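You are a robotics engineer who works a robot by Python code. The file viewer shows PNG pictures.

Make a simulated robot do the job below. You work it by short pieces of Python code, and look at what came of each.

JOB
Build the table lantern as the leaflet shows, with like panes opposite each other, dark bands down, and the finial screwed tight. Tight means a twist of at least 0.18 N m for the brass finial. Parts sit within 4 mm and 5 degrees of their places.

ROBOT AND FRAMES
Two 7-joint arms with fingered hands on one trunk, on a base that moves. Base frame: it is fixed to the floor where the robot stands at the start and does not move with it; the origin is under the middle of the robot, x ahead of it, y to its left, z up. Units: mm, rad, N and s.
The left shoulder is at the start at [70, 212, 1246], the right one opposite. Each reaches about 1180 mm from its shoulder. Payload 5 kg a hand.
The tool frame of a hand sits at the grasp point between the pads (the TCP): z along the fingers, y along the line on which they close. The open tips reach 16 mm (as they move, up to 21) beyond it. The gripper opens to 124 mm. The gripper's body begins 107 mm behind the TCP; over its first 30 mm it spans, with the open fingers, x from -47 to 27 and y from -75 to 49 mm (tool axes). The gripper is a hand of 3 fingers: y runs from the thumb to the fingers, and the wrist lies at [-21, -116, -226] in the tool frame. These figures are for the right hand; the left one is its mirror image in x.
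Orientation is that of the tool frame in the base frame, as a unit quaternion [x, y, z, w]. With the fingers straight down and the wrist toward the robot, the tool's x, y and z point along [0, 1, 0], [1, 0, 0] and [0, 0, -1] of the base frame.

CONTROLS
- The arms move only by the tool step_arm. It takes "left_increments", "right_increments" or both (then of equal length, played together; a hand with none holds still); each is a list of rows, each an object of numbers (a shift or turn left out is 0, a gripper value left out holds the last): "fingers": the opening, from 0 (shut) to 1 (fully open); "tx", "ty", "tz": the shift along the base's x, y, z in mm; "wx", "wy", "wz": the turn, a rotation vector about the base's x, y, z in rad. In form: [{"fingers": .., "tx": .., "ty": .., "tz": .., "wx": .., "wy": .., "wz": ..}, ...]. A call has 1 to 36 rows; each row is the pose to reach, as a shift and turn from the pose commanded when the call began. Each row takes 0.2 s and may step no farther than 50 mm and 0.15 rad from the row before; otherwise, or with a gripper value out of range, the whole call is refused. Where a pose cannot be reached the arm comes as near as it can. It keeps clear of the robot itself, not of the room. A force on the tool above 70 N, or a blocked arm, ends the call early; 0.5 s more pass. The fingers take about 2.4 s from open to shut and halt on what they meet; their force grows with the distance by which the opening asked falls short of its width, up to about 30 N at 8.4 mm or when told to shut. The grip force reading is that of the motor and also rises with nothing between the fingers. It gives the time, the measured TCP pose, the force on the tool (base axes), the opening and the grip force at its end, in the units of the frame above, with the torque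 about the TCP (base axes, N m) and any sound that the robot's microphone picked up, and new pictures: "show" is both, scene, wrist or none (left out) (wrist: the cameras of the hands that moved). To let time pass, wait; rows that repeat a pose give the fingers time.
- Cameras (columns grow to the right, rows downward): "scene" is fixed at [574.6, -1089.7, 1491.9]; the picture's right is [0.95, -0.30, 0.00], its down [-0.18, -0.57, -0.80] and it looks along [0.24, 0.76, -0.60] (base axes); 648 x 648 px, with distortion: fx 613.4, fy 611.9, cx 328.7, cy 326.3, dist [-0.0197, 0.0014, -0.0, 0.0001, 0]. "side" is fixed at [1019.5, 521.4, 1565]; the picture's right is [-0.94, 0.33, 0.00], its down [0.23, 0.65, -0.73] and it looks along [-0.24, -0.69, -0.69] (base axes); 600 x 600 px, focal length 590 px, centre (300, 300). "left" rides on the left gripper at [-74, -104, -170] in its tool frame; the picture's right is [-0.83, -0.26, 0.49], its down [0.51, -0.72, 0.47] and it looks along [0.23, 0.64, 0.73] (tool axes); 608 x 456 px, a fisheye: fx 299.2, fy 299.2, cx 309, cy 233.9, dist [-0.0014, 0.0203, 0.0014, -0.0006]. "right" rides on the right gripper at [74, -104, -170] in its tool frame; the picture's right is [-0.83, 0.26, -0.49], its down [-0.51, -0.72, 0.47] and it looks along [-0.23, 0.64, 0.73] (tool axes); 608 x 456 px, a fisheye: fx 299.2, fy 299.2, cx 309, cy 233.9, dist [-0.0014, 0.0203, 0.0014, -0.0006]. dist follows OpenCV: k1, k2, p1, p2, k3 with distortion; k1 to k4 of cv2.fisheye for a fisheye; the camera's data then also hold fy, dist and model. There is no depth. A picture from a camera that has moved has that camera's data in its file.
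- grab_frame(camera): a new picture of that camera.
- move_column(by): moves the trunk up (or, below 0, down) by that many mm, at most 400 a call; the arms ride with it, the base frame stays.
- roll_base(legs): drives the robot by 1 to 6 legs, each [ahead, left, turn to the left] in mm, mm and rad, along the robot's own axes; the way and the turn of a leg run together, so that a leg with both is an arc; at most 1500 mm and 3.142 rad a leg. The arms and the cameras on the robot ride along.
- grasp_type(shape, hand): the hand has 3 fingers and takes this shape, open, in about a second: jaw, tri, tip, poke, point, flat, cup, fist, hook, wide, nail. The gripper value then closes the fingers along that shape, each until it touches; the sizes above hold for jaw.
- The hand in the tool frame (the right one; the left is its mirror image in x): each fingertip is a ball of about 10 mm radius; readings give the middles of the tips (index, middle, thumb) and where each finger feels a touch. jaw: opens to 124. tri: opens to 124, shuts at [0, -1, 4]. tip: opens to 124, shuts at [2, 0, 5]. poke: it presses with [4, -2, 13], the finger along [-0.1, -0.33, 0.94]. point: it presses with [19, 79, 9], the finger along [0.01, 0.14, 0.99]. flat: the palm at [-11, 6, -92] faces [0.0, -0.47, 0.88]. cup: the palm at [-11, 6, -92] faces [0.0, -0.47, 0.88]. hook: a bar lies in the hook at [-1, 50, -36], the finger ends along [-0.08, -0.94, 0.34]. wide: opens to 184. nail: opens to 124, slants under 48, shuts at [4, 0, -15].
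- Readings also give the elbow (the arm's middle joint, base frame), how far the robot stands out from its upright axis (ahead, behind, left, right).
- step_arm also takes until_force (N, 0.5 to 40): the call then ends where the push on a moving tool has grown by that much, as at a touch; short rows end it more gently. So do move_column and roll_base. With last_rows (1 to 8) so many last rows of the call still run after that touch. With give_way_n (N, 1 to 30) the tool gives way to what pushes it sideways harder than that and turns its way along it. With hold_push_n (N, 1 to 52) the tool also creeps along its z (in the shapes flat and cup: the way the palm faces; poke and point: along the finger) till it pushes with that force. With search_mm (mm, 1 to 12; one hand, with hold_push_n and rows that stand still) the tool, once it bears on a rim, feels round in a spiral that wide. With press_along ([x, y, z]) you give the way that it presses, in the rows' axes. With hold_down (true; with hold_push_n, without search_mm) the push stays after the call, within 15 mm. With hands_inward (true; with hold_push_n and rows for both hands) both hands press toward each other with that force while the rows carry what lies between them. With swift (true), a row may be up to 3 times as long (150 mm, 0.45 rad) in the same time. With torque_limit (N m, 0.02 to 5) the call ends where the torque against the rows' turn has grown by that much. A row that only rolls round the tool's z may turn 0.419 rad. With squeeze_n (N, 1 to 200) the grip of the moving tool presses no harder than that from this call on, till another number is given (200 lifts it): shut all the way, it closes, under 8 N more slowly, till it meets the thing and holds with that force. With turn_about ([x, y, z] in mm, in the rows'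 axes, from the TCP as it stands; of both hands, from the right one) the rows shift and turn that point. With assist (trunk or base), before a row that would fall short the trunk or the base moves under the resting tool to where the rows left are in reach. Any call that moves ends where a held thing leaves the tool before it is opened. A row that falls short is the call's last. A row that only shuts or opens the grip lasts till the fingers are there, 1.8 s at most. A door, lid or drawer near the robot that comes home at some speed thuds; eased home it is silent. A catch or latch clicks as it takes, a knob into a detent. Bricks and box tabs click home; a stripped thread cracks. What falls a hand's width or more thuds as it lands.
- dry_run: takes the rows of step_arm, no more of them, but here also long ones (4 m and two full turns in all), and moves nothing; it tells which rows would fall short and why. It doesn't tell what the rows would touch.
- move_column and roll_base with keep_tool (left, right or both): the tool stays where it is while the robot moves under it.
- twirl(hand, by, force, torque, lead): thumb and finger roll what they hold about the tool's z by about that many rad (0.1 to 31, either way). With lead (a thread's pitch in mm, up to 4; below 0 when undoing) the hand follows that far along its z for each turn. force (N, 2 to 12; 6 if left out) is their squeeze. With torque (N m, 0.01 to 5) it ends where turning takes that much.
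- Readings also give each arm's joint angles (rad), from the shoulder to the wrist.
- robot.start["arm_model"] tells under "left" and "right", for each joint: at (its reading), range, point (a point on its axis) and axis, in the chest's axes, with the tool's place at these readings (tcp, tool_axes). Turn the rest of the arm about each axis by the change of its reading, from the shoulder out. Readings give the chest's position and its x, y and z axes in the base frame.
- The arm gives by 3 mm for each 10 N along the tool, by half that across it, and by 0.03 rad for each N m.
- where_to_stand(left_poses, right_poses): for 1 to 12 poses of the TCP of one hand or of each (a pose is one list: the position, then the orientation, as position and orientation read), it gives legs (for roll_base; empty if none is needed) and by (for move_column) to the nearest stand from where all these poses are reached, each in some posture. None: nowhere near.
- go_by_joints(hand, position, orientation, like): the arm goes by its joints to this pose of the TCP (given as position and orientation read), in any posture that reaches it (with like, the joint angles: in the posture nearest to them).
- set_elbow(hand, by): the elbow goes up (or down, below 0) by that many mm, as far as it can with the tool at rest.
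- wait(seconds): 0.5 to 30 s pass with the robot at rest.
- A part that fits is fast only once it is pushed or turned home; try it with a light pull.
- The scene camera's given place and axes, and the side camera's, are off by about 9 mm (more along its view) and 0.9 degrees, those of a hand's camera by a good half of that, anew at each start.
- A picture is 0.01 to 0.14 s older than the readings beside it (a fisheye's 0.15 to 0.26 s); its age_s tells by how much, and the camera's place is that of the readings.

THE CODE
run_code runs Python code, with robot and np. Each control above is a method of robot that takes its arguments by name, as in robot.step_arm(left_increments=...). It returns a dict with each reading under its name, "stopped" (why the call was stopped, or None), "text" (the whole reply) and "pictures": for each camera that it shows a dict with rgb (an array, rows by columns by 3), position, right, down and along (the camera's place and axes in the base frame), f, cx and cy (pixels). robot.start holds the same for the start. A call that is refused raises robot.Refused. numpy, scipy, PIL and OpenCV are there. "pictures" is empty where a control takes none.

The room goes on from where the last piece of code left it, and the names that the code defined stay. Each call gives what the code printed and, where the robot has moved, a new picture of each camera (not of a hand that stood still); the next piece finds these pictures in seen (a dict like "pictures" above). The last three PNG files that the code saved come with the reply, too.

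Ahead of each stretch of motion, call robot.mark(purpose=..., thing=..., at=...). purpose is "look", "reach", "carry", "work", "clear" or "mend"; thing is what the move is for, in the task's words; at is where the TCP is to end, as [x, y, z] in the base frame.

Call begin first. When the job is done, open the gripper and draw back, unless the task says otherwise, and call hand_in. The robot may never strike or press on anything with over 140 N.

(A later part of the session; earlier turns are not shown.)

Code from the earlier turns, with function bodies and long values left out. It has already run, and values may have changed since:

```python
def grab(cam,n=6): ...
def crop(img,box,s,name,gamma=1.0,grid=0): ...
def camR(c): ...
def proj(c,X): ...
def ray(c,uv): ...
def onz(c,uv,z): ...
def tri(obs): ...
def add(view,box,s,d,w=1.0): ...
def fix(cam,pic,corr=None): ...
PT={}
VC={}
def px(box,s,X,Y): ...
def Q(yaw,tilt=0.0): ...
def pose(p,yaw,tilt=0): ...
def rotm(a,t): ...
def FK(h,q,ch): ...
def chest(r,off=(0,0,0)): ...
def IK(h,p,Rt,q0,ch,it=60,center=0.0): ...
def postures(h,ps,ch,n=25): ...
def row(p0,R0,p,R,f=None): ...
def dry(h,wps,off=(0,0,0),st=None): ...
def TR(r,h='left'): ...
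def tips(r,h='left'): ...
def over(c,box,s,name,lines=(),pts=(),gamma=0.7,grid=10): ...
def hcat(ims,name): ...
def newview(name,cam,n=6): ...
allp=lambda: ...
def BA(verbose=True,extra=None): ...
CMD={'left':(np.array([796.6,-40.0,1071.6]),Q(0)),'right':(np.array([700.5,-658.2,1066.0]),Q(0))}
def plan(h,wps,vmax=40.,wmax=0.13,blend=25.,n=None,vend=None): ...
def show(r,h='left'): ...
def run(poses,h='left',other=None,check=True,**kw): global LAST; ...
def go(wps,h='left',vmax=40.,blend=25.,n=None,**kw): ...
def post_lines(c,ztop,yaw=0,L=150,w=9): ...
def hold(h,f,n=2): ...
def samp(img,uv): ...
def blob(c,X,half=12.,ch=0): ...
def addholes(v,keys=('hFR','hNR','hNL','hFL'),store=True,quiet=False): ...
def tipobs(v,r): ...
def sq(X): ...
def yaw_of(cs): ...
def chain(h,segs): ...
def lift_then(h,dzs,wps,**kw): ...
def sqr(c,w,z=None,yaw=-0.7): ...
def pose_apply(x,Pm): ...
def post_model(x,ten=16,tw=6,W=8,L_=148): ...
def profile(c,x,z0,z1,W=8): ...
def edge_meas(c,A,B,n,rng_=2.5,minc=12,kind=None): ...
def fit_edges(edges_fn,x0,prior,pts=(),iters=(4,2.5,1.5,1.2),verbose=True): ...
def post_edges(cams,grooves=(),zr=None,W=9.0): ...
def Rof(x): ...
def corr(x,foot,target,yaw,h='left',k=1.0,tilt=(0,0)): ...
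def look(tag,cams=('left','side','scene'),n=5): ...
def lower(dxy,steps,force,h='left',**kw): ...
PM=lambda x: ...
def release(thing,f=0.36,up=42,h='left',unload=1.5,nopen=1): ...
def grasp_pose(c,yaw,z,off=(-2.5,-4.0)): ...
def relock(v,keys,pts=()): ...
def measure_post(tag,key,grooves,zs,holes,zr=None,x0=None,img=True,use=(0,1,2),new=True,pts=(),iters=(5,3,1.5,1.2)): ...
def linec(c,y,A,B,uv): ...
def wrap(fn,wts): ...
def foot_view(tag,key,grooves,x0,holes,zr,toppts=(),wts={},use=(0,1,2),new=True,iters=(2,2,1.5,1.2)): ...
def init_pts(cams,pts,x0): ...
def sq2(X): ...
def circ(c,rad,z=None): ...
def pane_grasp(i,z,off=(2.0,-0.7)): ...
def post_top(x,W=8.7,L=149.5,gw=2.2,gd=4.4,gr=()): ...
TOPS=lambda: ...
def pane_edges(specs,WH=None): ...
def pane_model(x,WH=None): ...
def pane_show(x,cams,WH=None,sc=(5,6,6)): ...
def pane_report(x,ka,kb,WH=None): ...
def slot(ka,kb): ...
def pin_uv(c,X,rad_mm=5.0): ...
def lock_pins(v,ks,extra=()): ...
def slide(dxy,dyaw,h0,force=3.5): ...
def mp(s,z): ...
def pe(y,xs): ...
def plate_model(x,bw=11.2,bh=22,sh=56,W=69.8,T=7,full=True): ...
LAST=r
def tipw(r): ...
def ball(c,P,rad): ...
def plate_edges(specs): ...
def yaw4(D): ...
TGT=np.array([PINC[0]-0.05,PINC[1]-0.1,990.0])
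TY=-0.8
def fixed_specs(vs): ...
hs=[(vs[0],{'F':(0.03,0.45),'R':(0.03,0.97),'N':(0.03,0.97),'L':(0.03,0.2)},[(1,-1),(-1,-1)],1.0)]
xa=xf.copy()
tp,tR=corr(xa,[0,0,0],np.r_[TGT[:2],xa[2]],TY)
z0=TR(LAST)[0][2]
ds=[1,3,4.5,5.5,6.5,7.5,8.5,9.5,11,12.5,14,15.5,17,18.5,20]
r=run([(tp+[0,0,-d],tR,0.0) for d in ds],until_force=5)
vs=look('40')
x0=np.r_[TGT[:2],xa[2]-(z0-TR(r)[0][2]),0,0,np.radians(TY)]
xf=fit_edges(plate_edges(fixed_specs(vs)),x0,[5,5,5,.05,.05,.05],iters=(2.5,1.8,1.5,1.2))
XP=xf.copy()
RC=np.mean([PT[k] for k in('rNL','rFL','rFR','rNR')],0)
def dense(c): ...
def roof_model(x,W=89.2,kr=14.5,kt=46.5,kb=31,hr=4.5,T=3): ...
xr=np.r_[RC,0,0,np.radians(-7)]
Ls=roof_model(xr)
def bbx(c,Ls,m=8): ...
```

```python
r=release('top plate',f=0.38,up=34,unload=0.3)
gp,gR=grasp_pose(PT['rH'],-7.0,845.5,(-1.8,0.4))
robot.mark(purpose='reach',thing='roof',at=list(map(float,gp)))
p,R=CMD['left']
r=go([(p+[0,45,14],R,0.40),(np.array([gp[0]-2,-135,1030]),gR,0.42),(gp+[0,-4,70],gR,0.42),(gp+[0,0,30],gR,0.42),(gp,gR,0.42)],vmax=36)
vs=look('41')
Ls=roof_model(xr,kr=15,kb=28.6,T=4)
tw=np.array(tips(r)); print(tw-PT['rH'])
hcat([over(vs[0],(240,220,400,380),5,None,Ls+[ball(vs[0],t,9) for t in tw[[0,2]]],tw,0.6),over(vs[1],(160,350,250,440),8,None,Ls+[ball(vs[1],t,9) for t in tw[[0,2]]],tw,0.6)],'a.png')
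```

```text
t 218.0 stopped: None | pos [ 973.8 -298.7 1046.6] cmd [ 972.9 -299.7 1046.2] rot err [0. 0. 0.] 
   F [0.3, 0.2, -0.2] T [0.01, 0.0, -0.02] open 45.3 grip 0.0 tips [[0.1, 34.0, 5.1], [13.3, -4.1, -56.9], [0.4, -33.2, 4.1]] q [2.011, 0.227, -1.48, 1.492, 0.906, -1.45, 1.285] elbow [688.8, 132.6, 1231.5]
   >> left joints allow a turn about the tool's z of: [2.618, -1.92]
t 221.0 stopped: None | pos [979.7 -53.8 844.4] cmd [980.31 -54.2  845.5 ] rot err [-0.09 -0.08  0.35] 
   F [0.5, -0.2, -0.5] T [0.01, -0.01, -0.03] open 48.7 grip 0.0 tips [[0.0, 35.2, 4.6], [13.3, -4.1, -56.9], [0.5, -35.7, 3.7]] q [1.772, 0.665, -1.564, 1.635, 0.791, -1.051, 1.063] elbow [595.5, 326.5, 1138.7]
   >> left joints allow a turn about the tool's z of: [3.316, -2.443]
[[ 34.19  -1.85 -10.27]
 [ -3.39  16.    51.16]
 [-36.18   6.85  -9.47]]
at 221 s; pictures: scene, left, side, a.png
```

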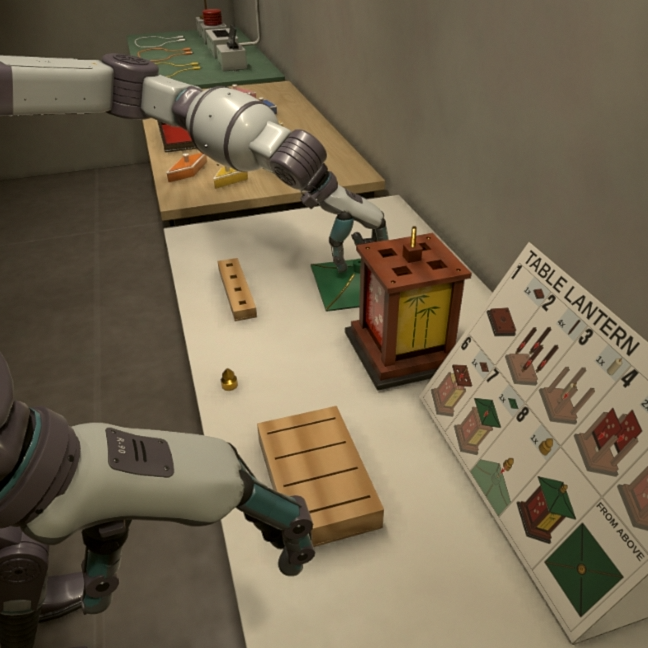

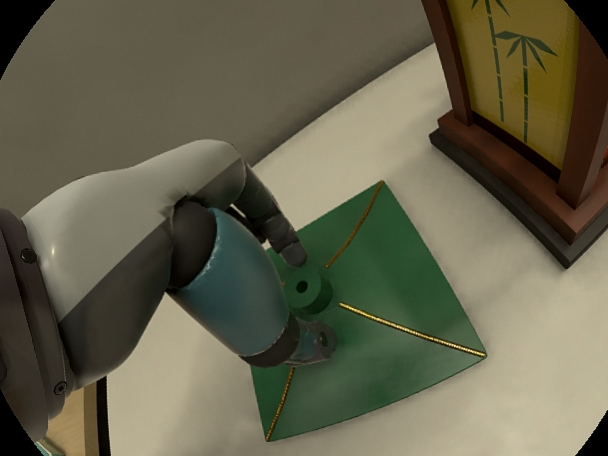

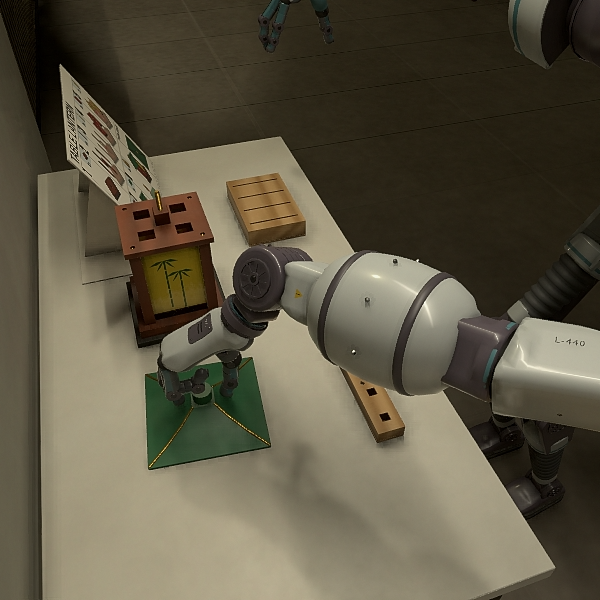

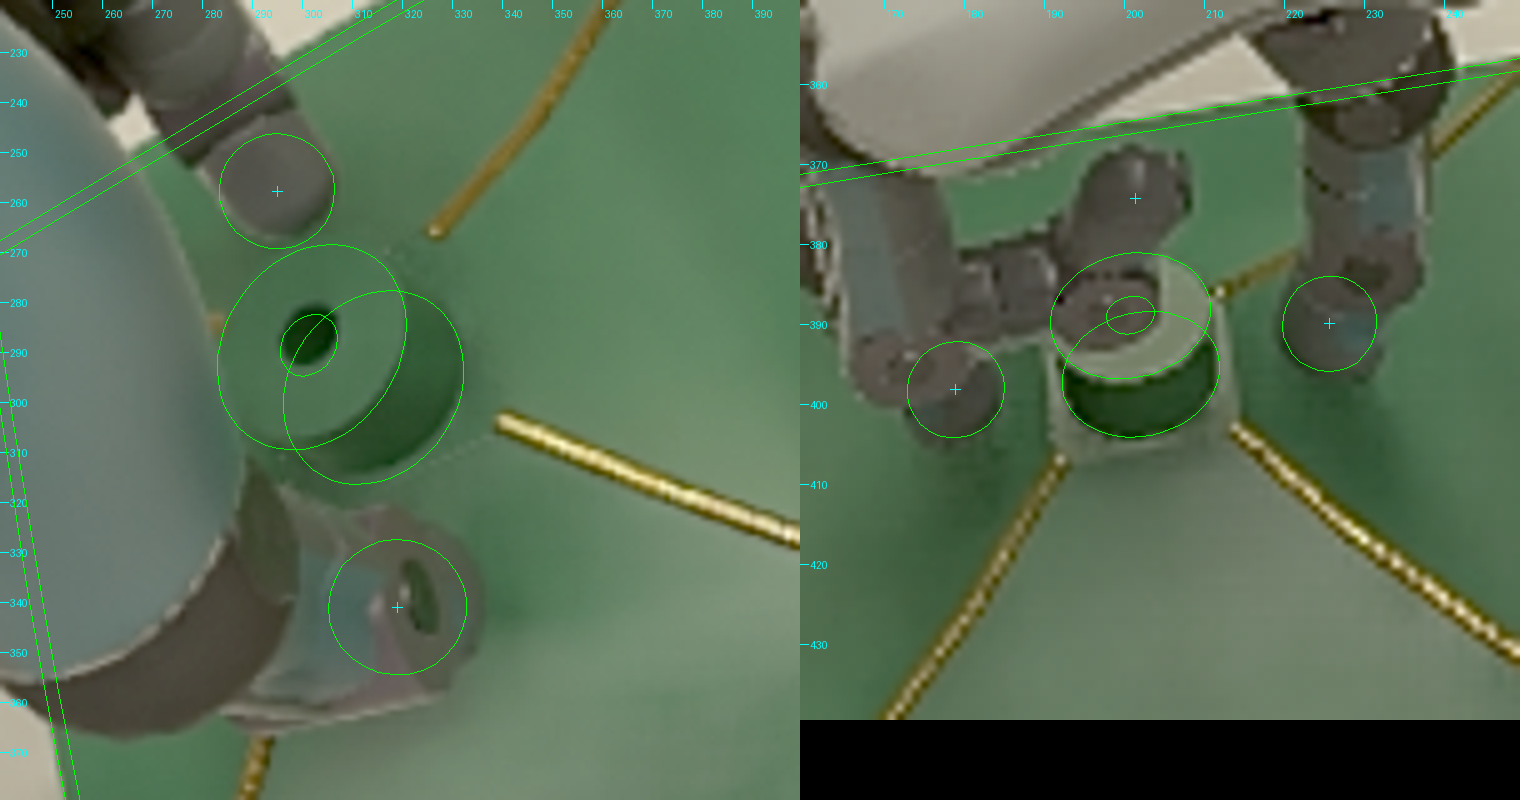

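```python
g2=gp+[0.7,-0.7,0.5]
r=run([(g2,gR,0.34),(g2,gR,0.0),(g2,gR,0.0)],squeeze_n=25)
vs=look('42')
RW,RT=89.2,4.0
def roof_edges(specs):
    def fn(y,xs):
        E=[]
        for c,sides,wt in specs:
            cp=Rof(xs).inv().apply(c['position']-xs[:3])
            for k,(t0,t1) in sides.items():
                n={'F':(1,0),'N':(-1,0),'L':(0,1),'R':(0,-1)}[k[0]]; n=np.array([*n,0.]); t=np.array([0,1,0.]) if k[0] in'FN' else np.array([1,0,0.])
                W=y[6] if len(y)>6 else RW; T=y[7] if len(y)>7 else RT
                z=-T if cp@n>RW else 0
                A=n*W-t*W+[0,0,z]; B=n*W+t*W+[0,0,z]
                E.append((c,A+(B-A)*t0,A+(B-A)*t1,24,wt,None))
        return E
    return fn
A=(0.04,0.96)
sp=[(vs[0],{'F':(0.04,0.45),'R':A,'N':A},1.0),(vs[1],{'F':A,'L':A,'R':(0.04,0.15),'N':A},1.0),(vs[2],{'N':A,'R':(0.04,0.4),'L':(0.04,0.2)},1.0)]
x1=fit_edges(roof_edges(sp),xr,[5,5,3,.05,.05,.05],iters=(2.5,2,1.5,1.2))
Ls=roof_model(x1,kr=15,kb=28.6,T=4)
over(vs[0],(230,170,500,450),4,'a.png',Ls,[],0.6)
hcat([over(vs[1],(110,180,225,270),7,None,plate_model(XP,T=9.3),[],0.6),over(vs[2],(345,215,480,305),7,None,plate_model(XP,T=9.3),[],0.6)],'b.png')
def fixed_specs2(vs):
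    return [(vs[1],{'F':(0.03,0.97),'Lt':(0.03,0.97),'R':(0.03,0.97),'N':(0.03,0.97)},[(1,1),(-1,1),(1,-1),(-1,-1)],1.0),
            (vs[2],{'F':(0.03,0.97),'Rt':(0.03,0.97),'L':(0.03,0.4),'N':(0.03,0.97)},[(1,-1),(-1,-1),(-1,1)],1.0)]
PTK=9.3
XP2=fit_edges(plate_edges(fixed_specs2(vs)),XP,[5,5,5,.05,.05,.05],iters=(1.8,1.5,1.2))
```

```text
t 223.3 stopped: None | pos [980.6 -54.5 845.4] cmd [981.01 -54.9  846.  ] rot err [-0.09 -0.08  0.35] 
   F [0.4, -0.9, -0.1] T [0.0, -0.07, -0.06] open 22.7 grip 25.0 tips [[-2.2, 19.5, 5.6], [12.7, -3.9, -69.3], [-0.3, -22.6, 3.4]] q [1.773, 0.663, -1.562, 1.634, 0.791, -1.051, 1.061] elbow [597.0, 323.8, 1142.1]
   >> left_mean force: [-0.05, 0.33, 0.15]
   >> left_touch: [[-0.5, 13.6, 4.8], -, [-1.0, -16.2, 2.7]]
   >> left joints allow a turn about the tool's z of: [3.316, -2.443]
fit [979.3  -55.93 803.6 ] tilt/yaw deg [-0.2  -0.01 -6.85] shape [] | sd [0.11 0.07 0.11] [0.08 0.08 0.06]
  edge res [(0, 24, -0.02, 0.14), (1, 24, -0.12, 0.1), (2, 23, 0.74, 0.24), (3, 19, -1.04, 0.15), (4, 24, 0.33, 0.11), (5, 24, -0.03, 0.09), (6, 24, -0.19, 0.09), (7, 24, -0.29, 0.1), (8, 23, -0.07, 0.08), (9, 24, 0.17, 0.07)]
fit [ 974.59 -300.89  993.06] tilt/yaw deg [ 0.09  0.16 -0.58] shape [] | sd [0.07 0.1  0.06] [0.07 0.09 0.09]
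  edge res [(0, 24, -0.06, 0.11), (1, 24, 0.04, 0.09), (2, 23, -0.06, 0.24), (3, 24, -0.11, 0.05), (4, 6, 0.06, 0.07), (5, 6, -0.09, 0.06), (6, 6, -0.27, 0.04), (7, 6, 0.12, 0.1), (8, 6, -0.08, 0.12), (9, 6, 0.03, 0.08), (10, 6, -0.14, 0.1), (11, 6, -0.31, 0.03), (12, 6, 0.06, 0.09), (13, 6, -0.12, 0.09), (14, 23, 0.24, 0.04), (15, 24, -0.05, 0.13), (16, 24, 0.12, 0.19), (17, 22, 0.23, 0.37), (18, 6, -0.2, 0.06), (19, 6, -0.03, 0.12), (20, 6, -0.19, 0.07), (21, 6, 0.11, 0.08), (22, 6, -0.12, 0.08), (23, 6, -0.09, 0.08), (24, 6, -0.04, 0.09), (25, 6, 0.1, 0.06), (26, 6, -0.09, 0.11), (27, 6, -0.08, 0.08), (28, 6, 0.03, 0.08), (29, 6, 0.14, 0.1)]
at 223 s; pictures: scene, left, side, a.png, b.png
```

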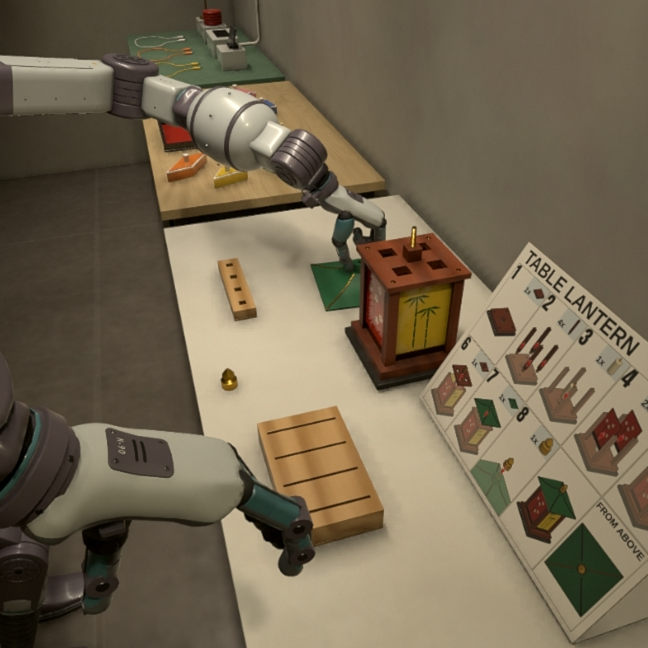

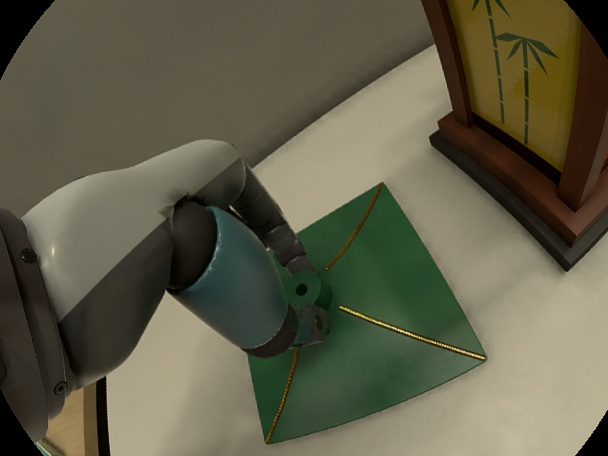

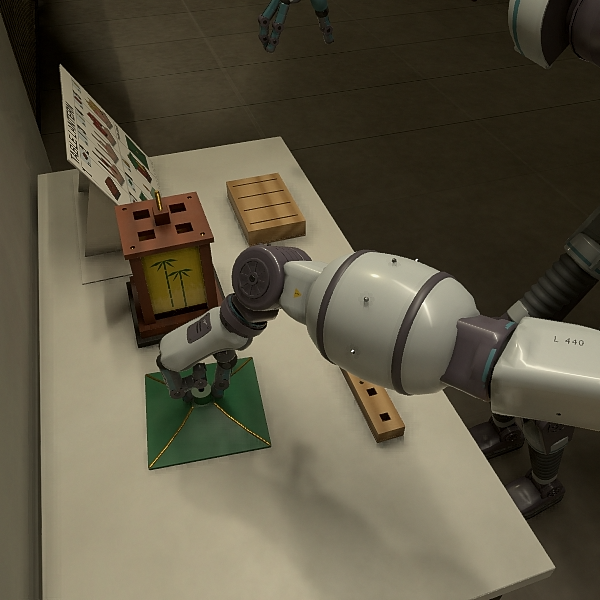

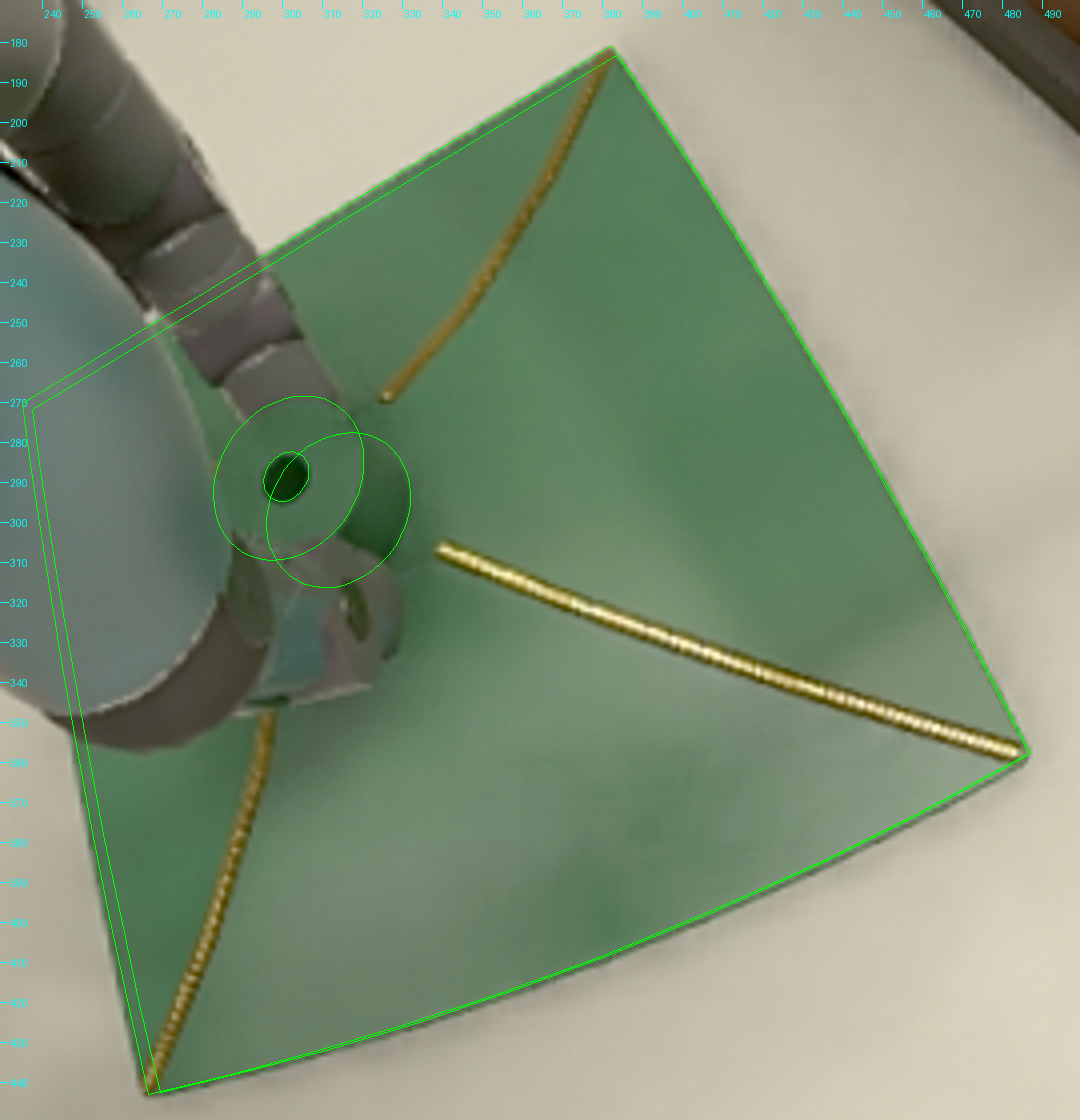

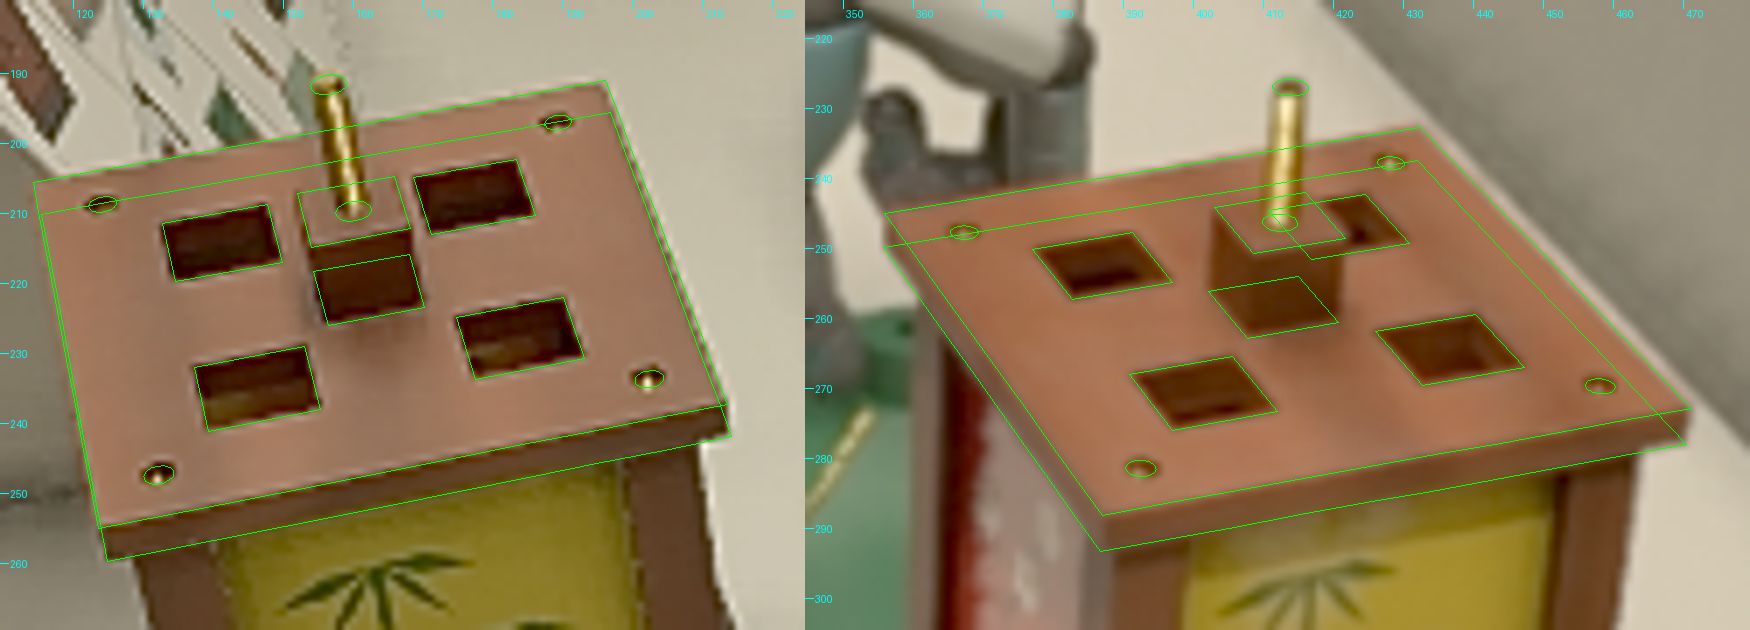

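```python
STUD=pose_apply(XP2,np.array([[0,0,56.3]]))[0]; print(STUD)
RY=-0.65
xq=x1.copy(); xq[3:5]=0
tp,tR=corr(xq,[0,0,0],np.r_[STUD[:2],1062.5],RY)
robot.mark(purpose='carry',thing='roof',at=[float(tp[0]),float(tp[1]),1039.])
p,R=CMD['left']
ps=lift_then('left',[2,7,15,27],[(p+[0,-8,140],R),(np.array([978,-120,1112]),tR),(tp+[0,22,10],tR),(tp,tR)],vmax=36)
for a in ps: print(np.round(a[0]),end='')
r=run(ps)
vs=look('43')
x0=np.r_[STUD[:2],1062.5,0,0,np.radians(RY)]
Ls=roof_model(x0,kr=15,kb=28.6,T=4)
over(vs[0],(230,170,500,456),4,'a.png',Ls,[],0.6)
hcat([over(vs[i],bbx(vs[i],Ls,10),6,None,Ls,[],0.6) for i in(1,2)],'b.png')
```

```text
[ 974.75 -300.98 1049.36]
foot now [979.3  -55.93 803.6 ] -> shift [  -4.55 -245.05  258.9 ] turn [0.  0.  6.2]
[981. -55. 848.][981. -55. 853.][981. -55. 861.][981. -55. 873.][981. -56. 884.][981. -58. 912.][981. -60. 945.][981. -64. 978.][ 980.  -73. 1008.][ 980.  -87. 1038.][ 979. -100. 1068.][ 978. -115. 1097.][ 978. -138. 1112.][ 977. -171. 1113.][ 977. -203. 1114.][ 977. -236. 1114.][ 976. -269. 1113.][ 976. -292. 1108.][ 976. -300. 1105.]t 227.6 stopped: None | pos [ 977.  -299.7 1105.9] cmd [ 976.33 -299.77 1104.9 ] rot err [ 0.08 -0.08  0.23] 
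   F [0.5, -0.2, -2.4] T [0.02, -0.04, 0.02] open 22.7 grip 25.1 tips [[-2.2, 19.5, 5.6], [12.3, -2.3, -70.6], [-1.1, -22.1, 3.1]] q [2.094, 0.216, -1.461, 1.457, 1.0, -1.475, 1.225] elbow [685.3, 125.5, 1272.0]
   >> left_touch: [[-0.9, 14.1, 5.4], -, [-2.9, -14.9, 3.3]]
   >> left joints allow a turn about the tool's z of: [2.443, -1.745]
at 228 s; pictures: scene, left, side, a.png, b.png
```

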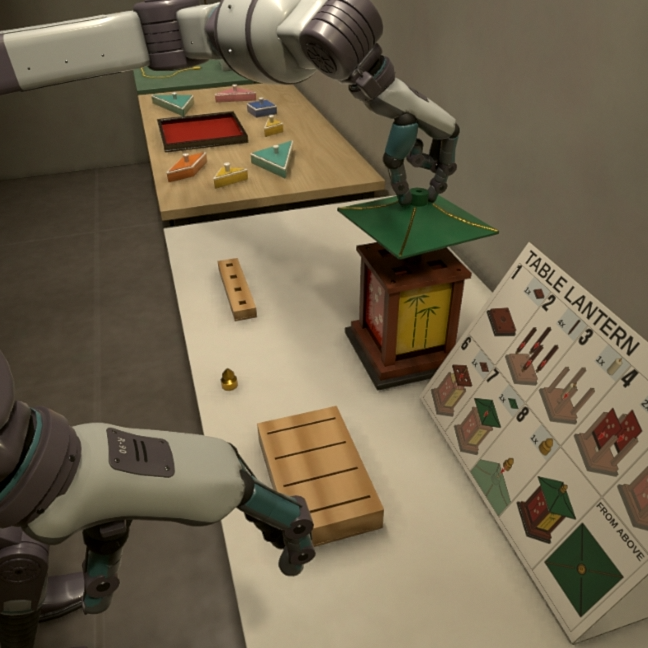

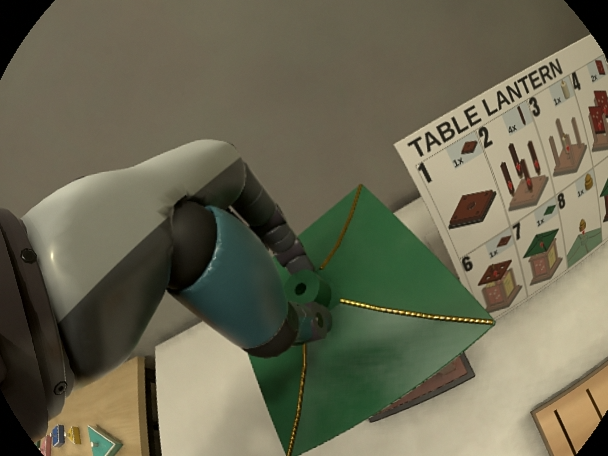

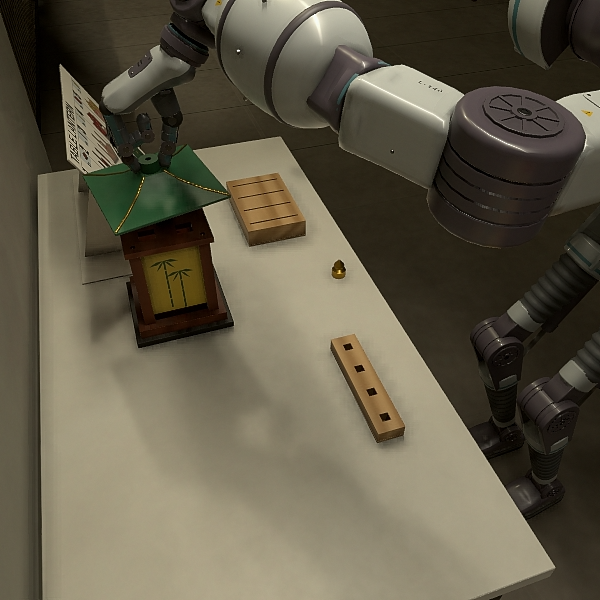

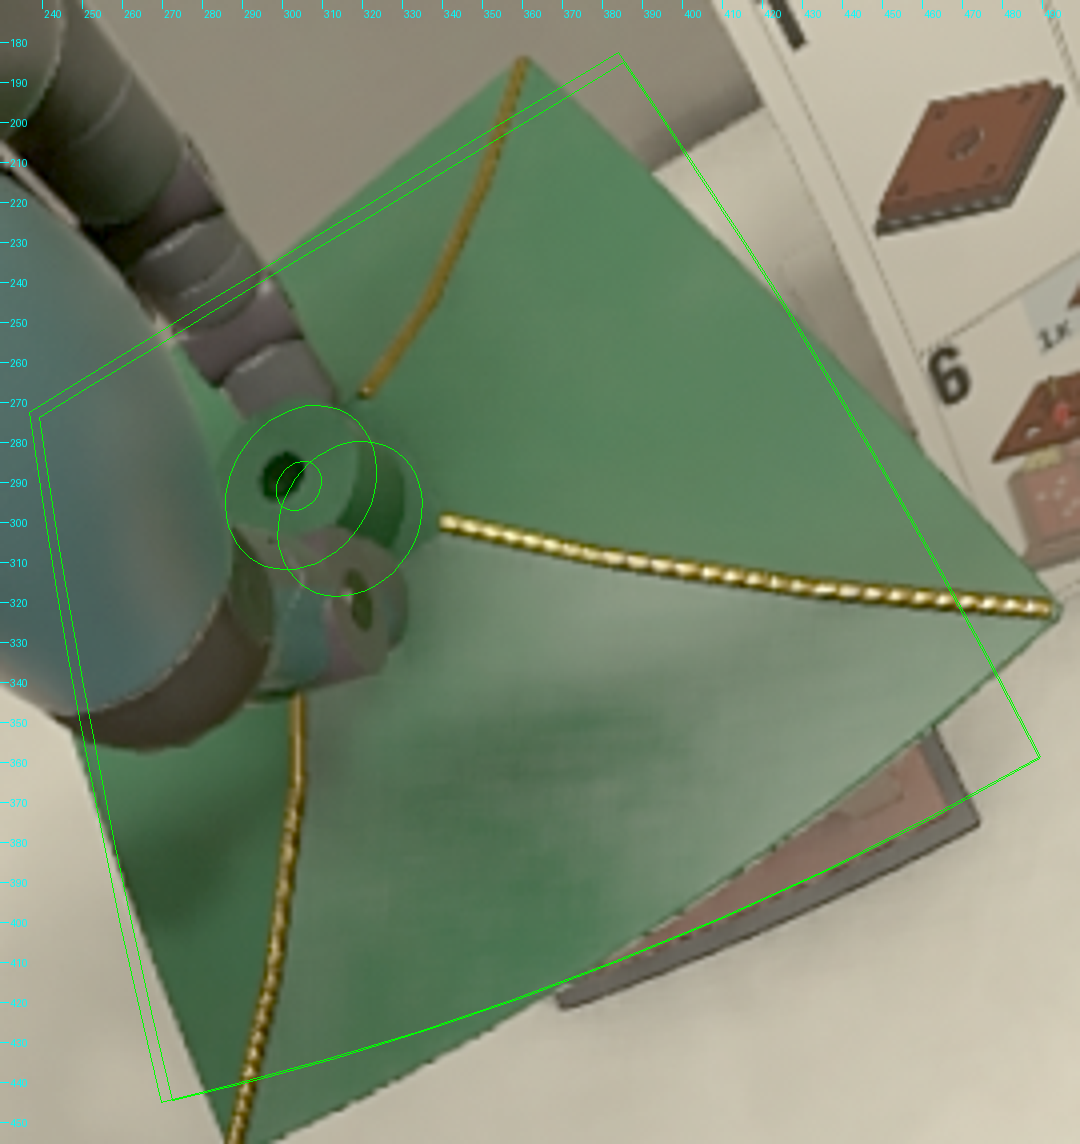

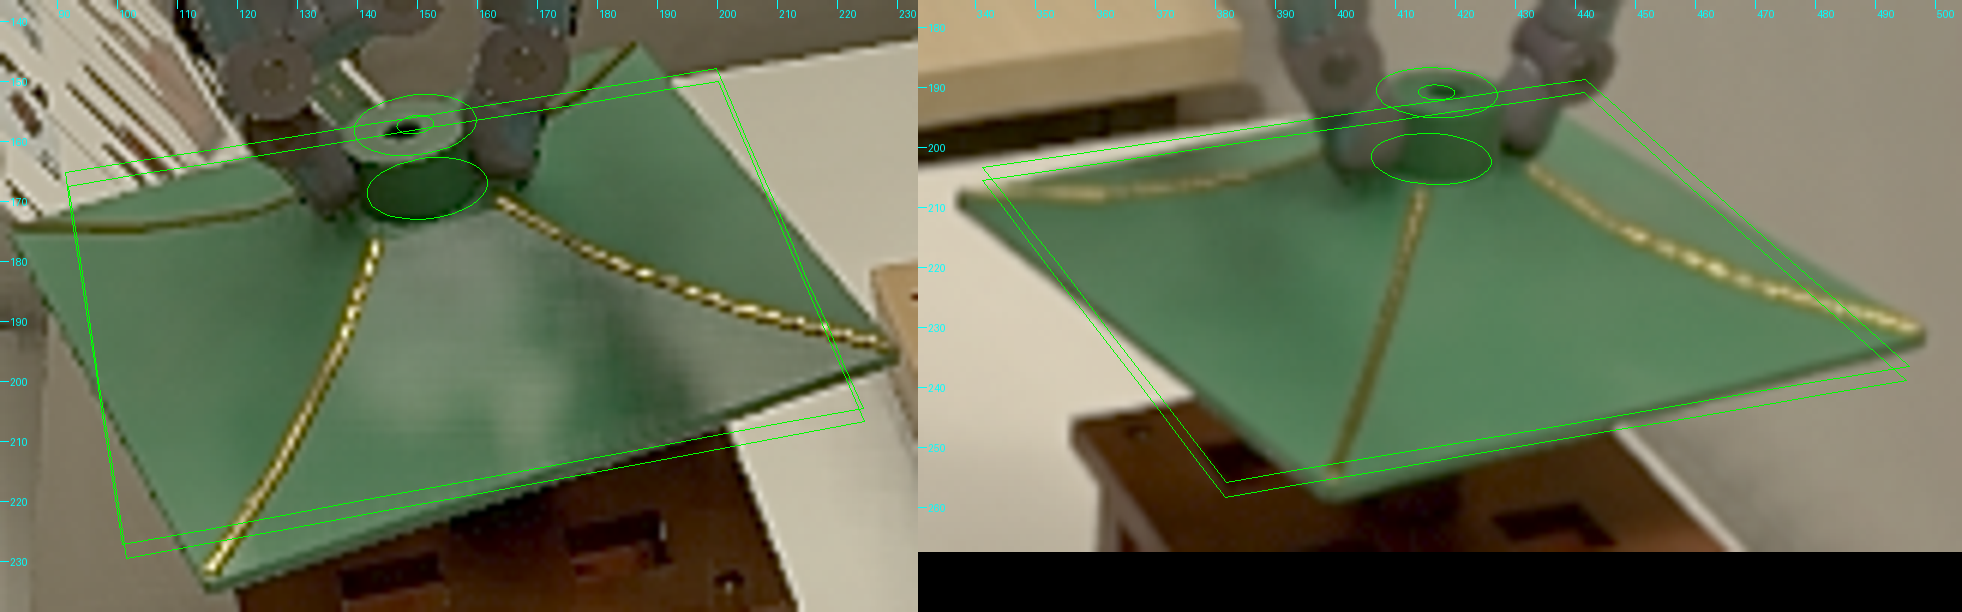

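```python
W=RW
P0=[(1,[W,-W,0],np.array([82.3,174.3]),1),(1,[W,W,0],np.array([114.8,232.6]),1),(1,[-W,W,0],np.array([229.5,194.6]),1),(1,[-W,-W,0],np.array([186,143.3]),1),
    (2,[-W,W,0],np.array([337,207.3]),1),(2,[W,-W,0],np.array([498,230.3]),1),(0,[W,-W,0],np.array([360,183.5]),1),(0,[-W,-W,0],np.array([494.5,321.8]),1)]
xi=init_pts(vs,P0,x0+[0,0,0,0,0,0.18])
def rspecs(vs,hand=1.0):
    s=[(vs[1],{'F':A,'L':A,'R':(0.04,0.15),'N':(0.3,0.96)},1.0),(vs[2],{'N':A,'R':A,'L':(0.04,0.5),'F':(0.04,0.7)},1.0)]
    if hand: s.append((vs[0],{'F':(0.04,0.45),'R':A,'N':(0.04,0.8)},hand))
    return s
xf=fit_edges(roof_edges(rspecs(vs,0)),xi,[5,5,5,.1,.1,.1],iters=(2,1.5,1.2))
x8=fit_edges(roof_edges(rspecs(vs,0)),np.r_[xf,RW,RT],[5,5,5,.1,.1,.1,1,1],iters=(1.5,1.2))
xh=fit_edges(roof_edges(rspecs(vs)[2:]),xf,[5,5,5,.1,.1,.1],iters=(4,2.5,1.5,1.2))
Ls=roof_model(xf,kr=15,kb=28.6,T=4)
over(vs[0],(230,170,500,456),4,'a.png',Ls,[],0.6)
over(vs[1],bbx(vs[1],Ls,6),9,'b.png',Ls,[],0.6)
over(vs[2],bbx(vs[2],Ls,6),9,'c.png',Ls,[],0.6)
```

```text
init [ 976.19 -299.77 1063.52] [-0.48  1.84 10.2 ] [-0.46 -0.27 -0.05  0.27  0.9   0.12  0.43  0.41 -0.49 -0.48  0.73 -0.36  0.66  0.21 -0.24 -0.35 -0.04  0.16  0.89]
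fit [ 976.07 -300.66 1062.18] tilt/yaw deg [-0.8   2.11 10.24] shape [] | sd [0.12 0.16 0.08] [0.07 0.07 0.12]
  edge res [(0, 24, -0.64, 0.57), (1, 24, 0.17, 0.2), (2, 16, -0.23, 0.73), (3, 23, 0.22, 0.05), (4, 22, -0.01, 0.38), (5, 24, -0.05, 0.12), (6, 24, -0.03, 0.13), (7, 24, -0.19, 0.37)]
fit [ 976.18 -300.74 1061.99] tilt/yaw deg [-0.86  2.11 10.1 ] shape [89.83  3.58] | sd [0.11 0.15 0.15] [0.06 0.06 0.12]
  edge res [(0, 23, -0.17, 0.45), (1, 24, 0.08, 0.23), (2, 16, -0.12, 0.6), (3, 24, 0.02, 0.07), (4, 22, -0.12, 0.37), (5, 24, 0.06, 0.17), (6, 24, -0.05, 0.12), (7, 24, -0.05, 0.35)]
fit [ 976.96 -301.47 1058.93] tilt/yaw deg [ 0.39 -0.95 10.8 ] shape [] | sd [0.33 0.31 1.48] [0.48 0.76 0.14]
  edge res [(0, 24, 0.0, 0.07), (1, 22, 0.01, 0.13), (2, 23, 0.07, 0.44)]
at 228 s; pictures: a.png, b.png, c.png
```

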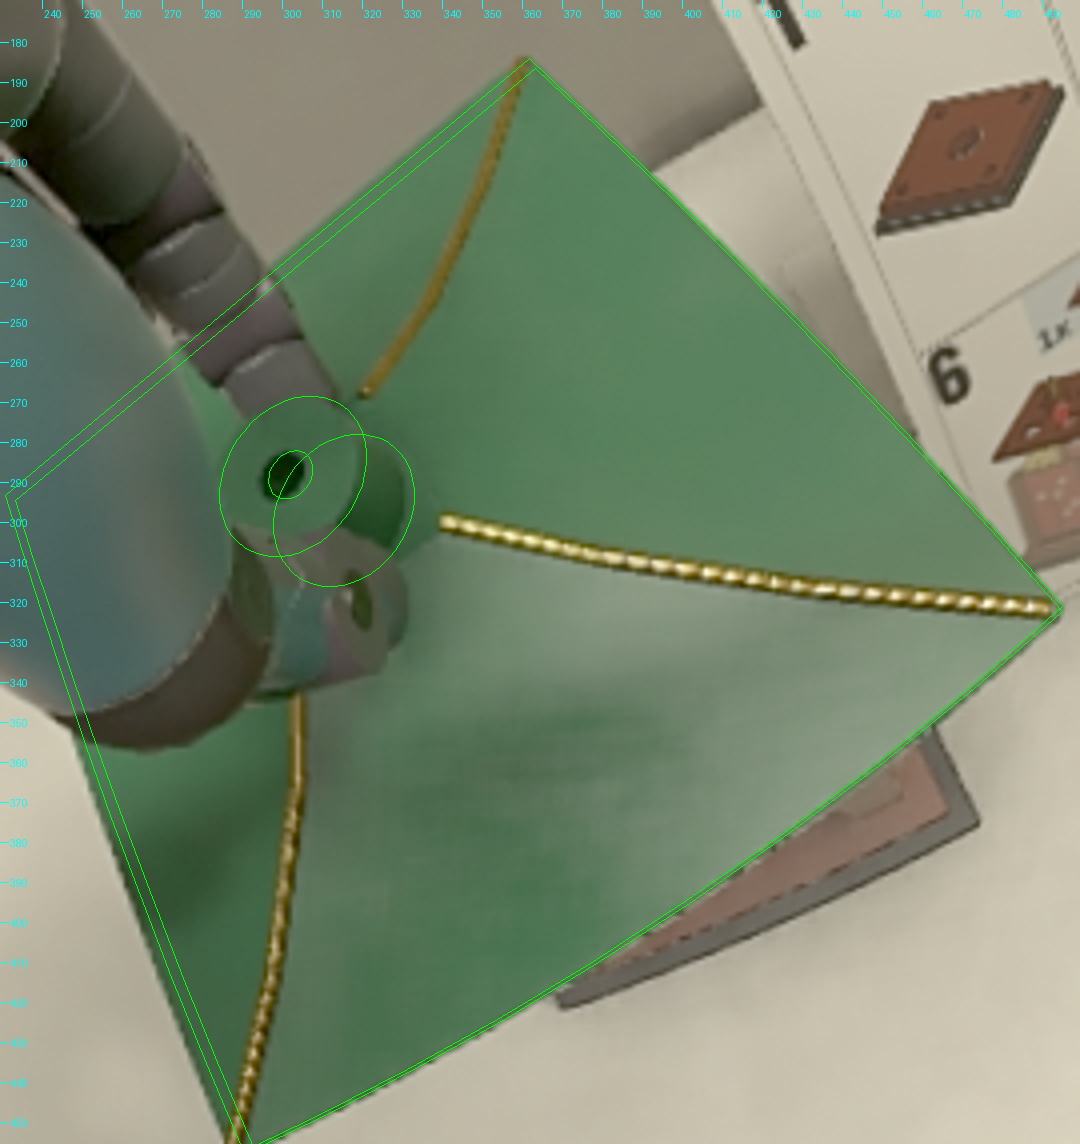

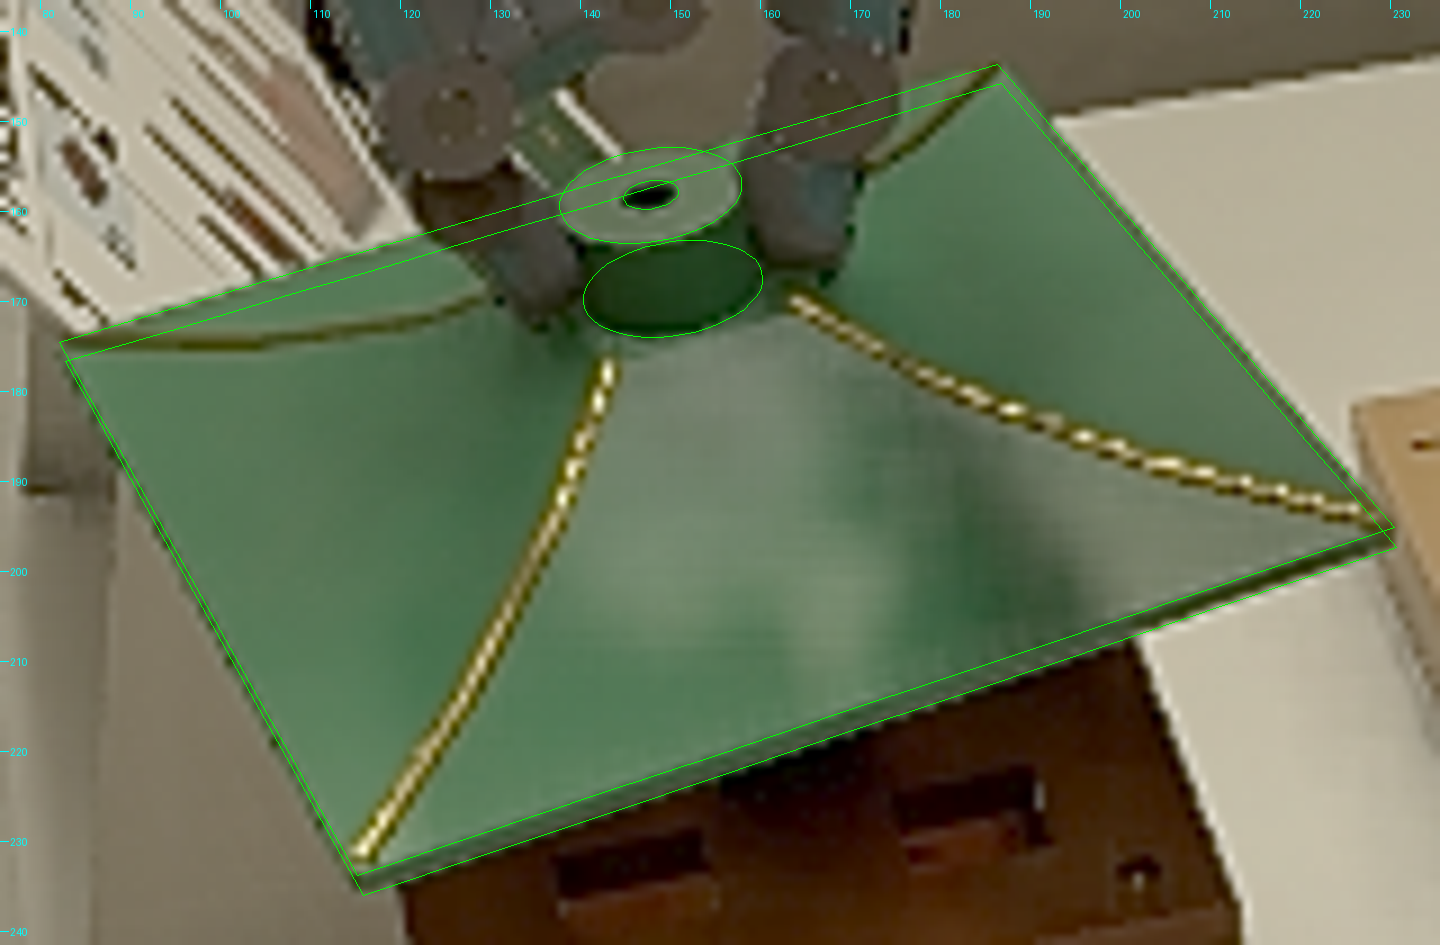

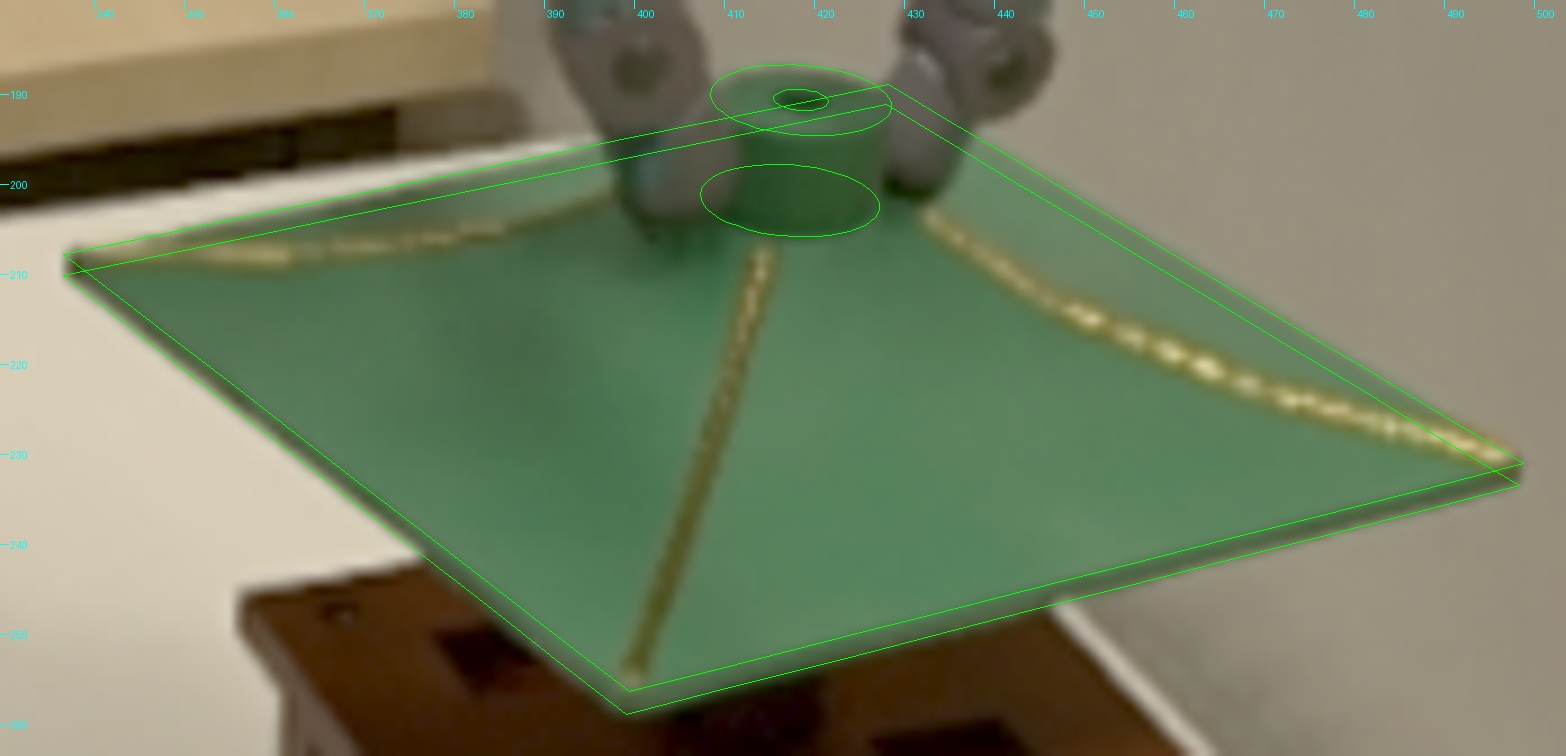

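```python
RW,RT=89.7,3.7
xa=x8[:6].copy()
tp,tR=corr(xa,[0,0,0],np.r_[STUD[:2],1057.5],RY)
r=run(plan('left',[(tp,tR)],n=5))
vs=look('44')
x0=np.r_[STUD[:2],1057.5,0,0,np.radians(RY)]
xf=fit_edges(roof_edges(rspecs(vs,0)),x0,[5,5,5,.1,.1,.1],iters=(3,2,1.5,1.2))
xh=fit_edges(roof_edges(rspecs(vs)[2:]),xf,[5,5,1,.01,.01,.1],iters=(4,2.5,1.5,1.2))
Ls=roof_model(xf,W=RW,kr=15,kb=28.6,T=RT)
over(vs[0],(230,170,500,456),4,'a.png',Ls,[],0.6)
over(vs[1],bbx(vs[1],Ls,6),9,'b.png',Ls,[],0.6)
over(vs[2],bbx(vs[2],Ls,6),9,'c.png',Ls,[],0.6)
```

```text
foot now [ 976.18 -300.74 1061.99] -> shift [-1.43 -0.24 -4.49] turn [  0.66  -2.18 -10.75]
t 228.9 stopped: None | pos [ 973.3 -300.5 1101.4] cmd [ 973.41 -300.39 1100.4 ] rot err [ 0.12 -0.11  0.43] 
   F [-0.4, -1.3, -2.5] T [0.02, -0.05, 0.0] open 22.7 grip 24.9 tips [[-2.2, 19.5, 5.6], [12.3, -2.3, -70.6], [0.0, -21.4, 2.6]] q [2.077, 0.258, -1.454, 1.504, 0.995, -1.372, 1.073] elbow [683.5, 147.6, 1266.2]
   >> left_touch: [[-1.4, 14.0, 4.4], -, [-1.3, -15.6, 2.2]]
   >> left joints allow a turn about the tool's z of: [2.269, -2.094]
fit [ 974.84 -302.87 1060.05] tilt/yaw deg [ 0.07  0.3  -1.37] shape [] | sd [0.14 0.18 0.11] [0.07 0.1  0.13]
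  edge res [(0, 24, -0.48, 0.36), (1, 24, -0.21, 0.83), (2, 24, -0.18, 0.32), (3, 24, -0.33, 0.22), (4, 24, 0.35, 0.31), (5, 24, 0.13, 0.2), (6, 24, 0.13, 0.09), (7, 24, 0.51, 0.23)]
fit [ 973.63 -299.66 1059.92] tilt/yaw deg [ 0.12  0.49 -1.37] shape [] | sd [0.22 0.18 0.77] [0.28 0.38 0.09]
  edge res [(0, 24, 0.0, 0.04), (1, 23, 0.01, 0.24), (2, 23, -0.06, 0.73)]
at 229 s; pictures: scene, left, side, a.png, b.png, c.png
```

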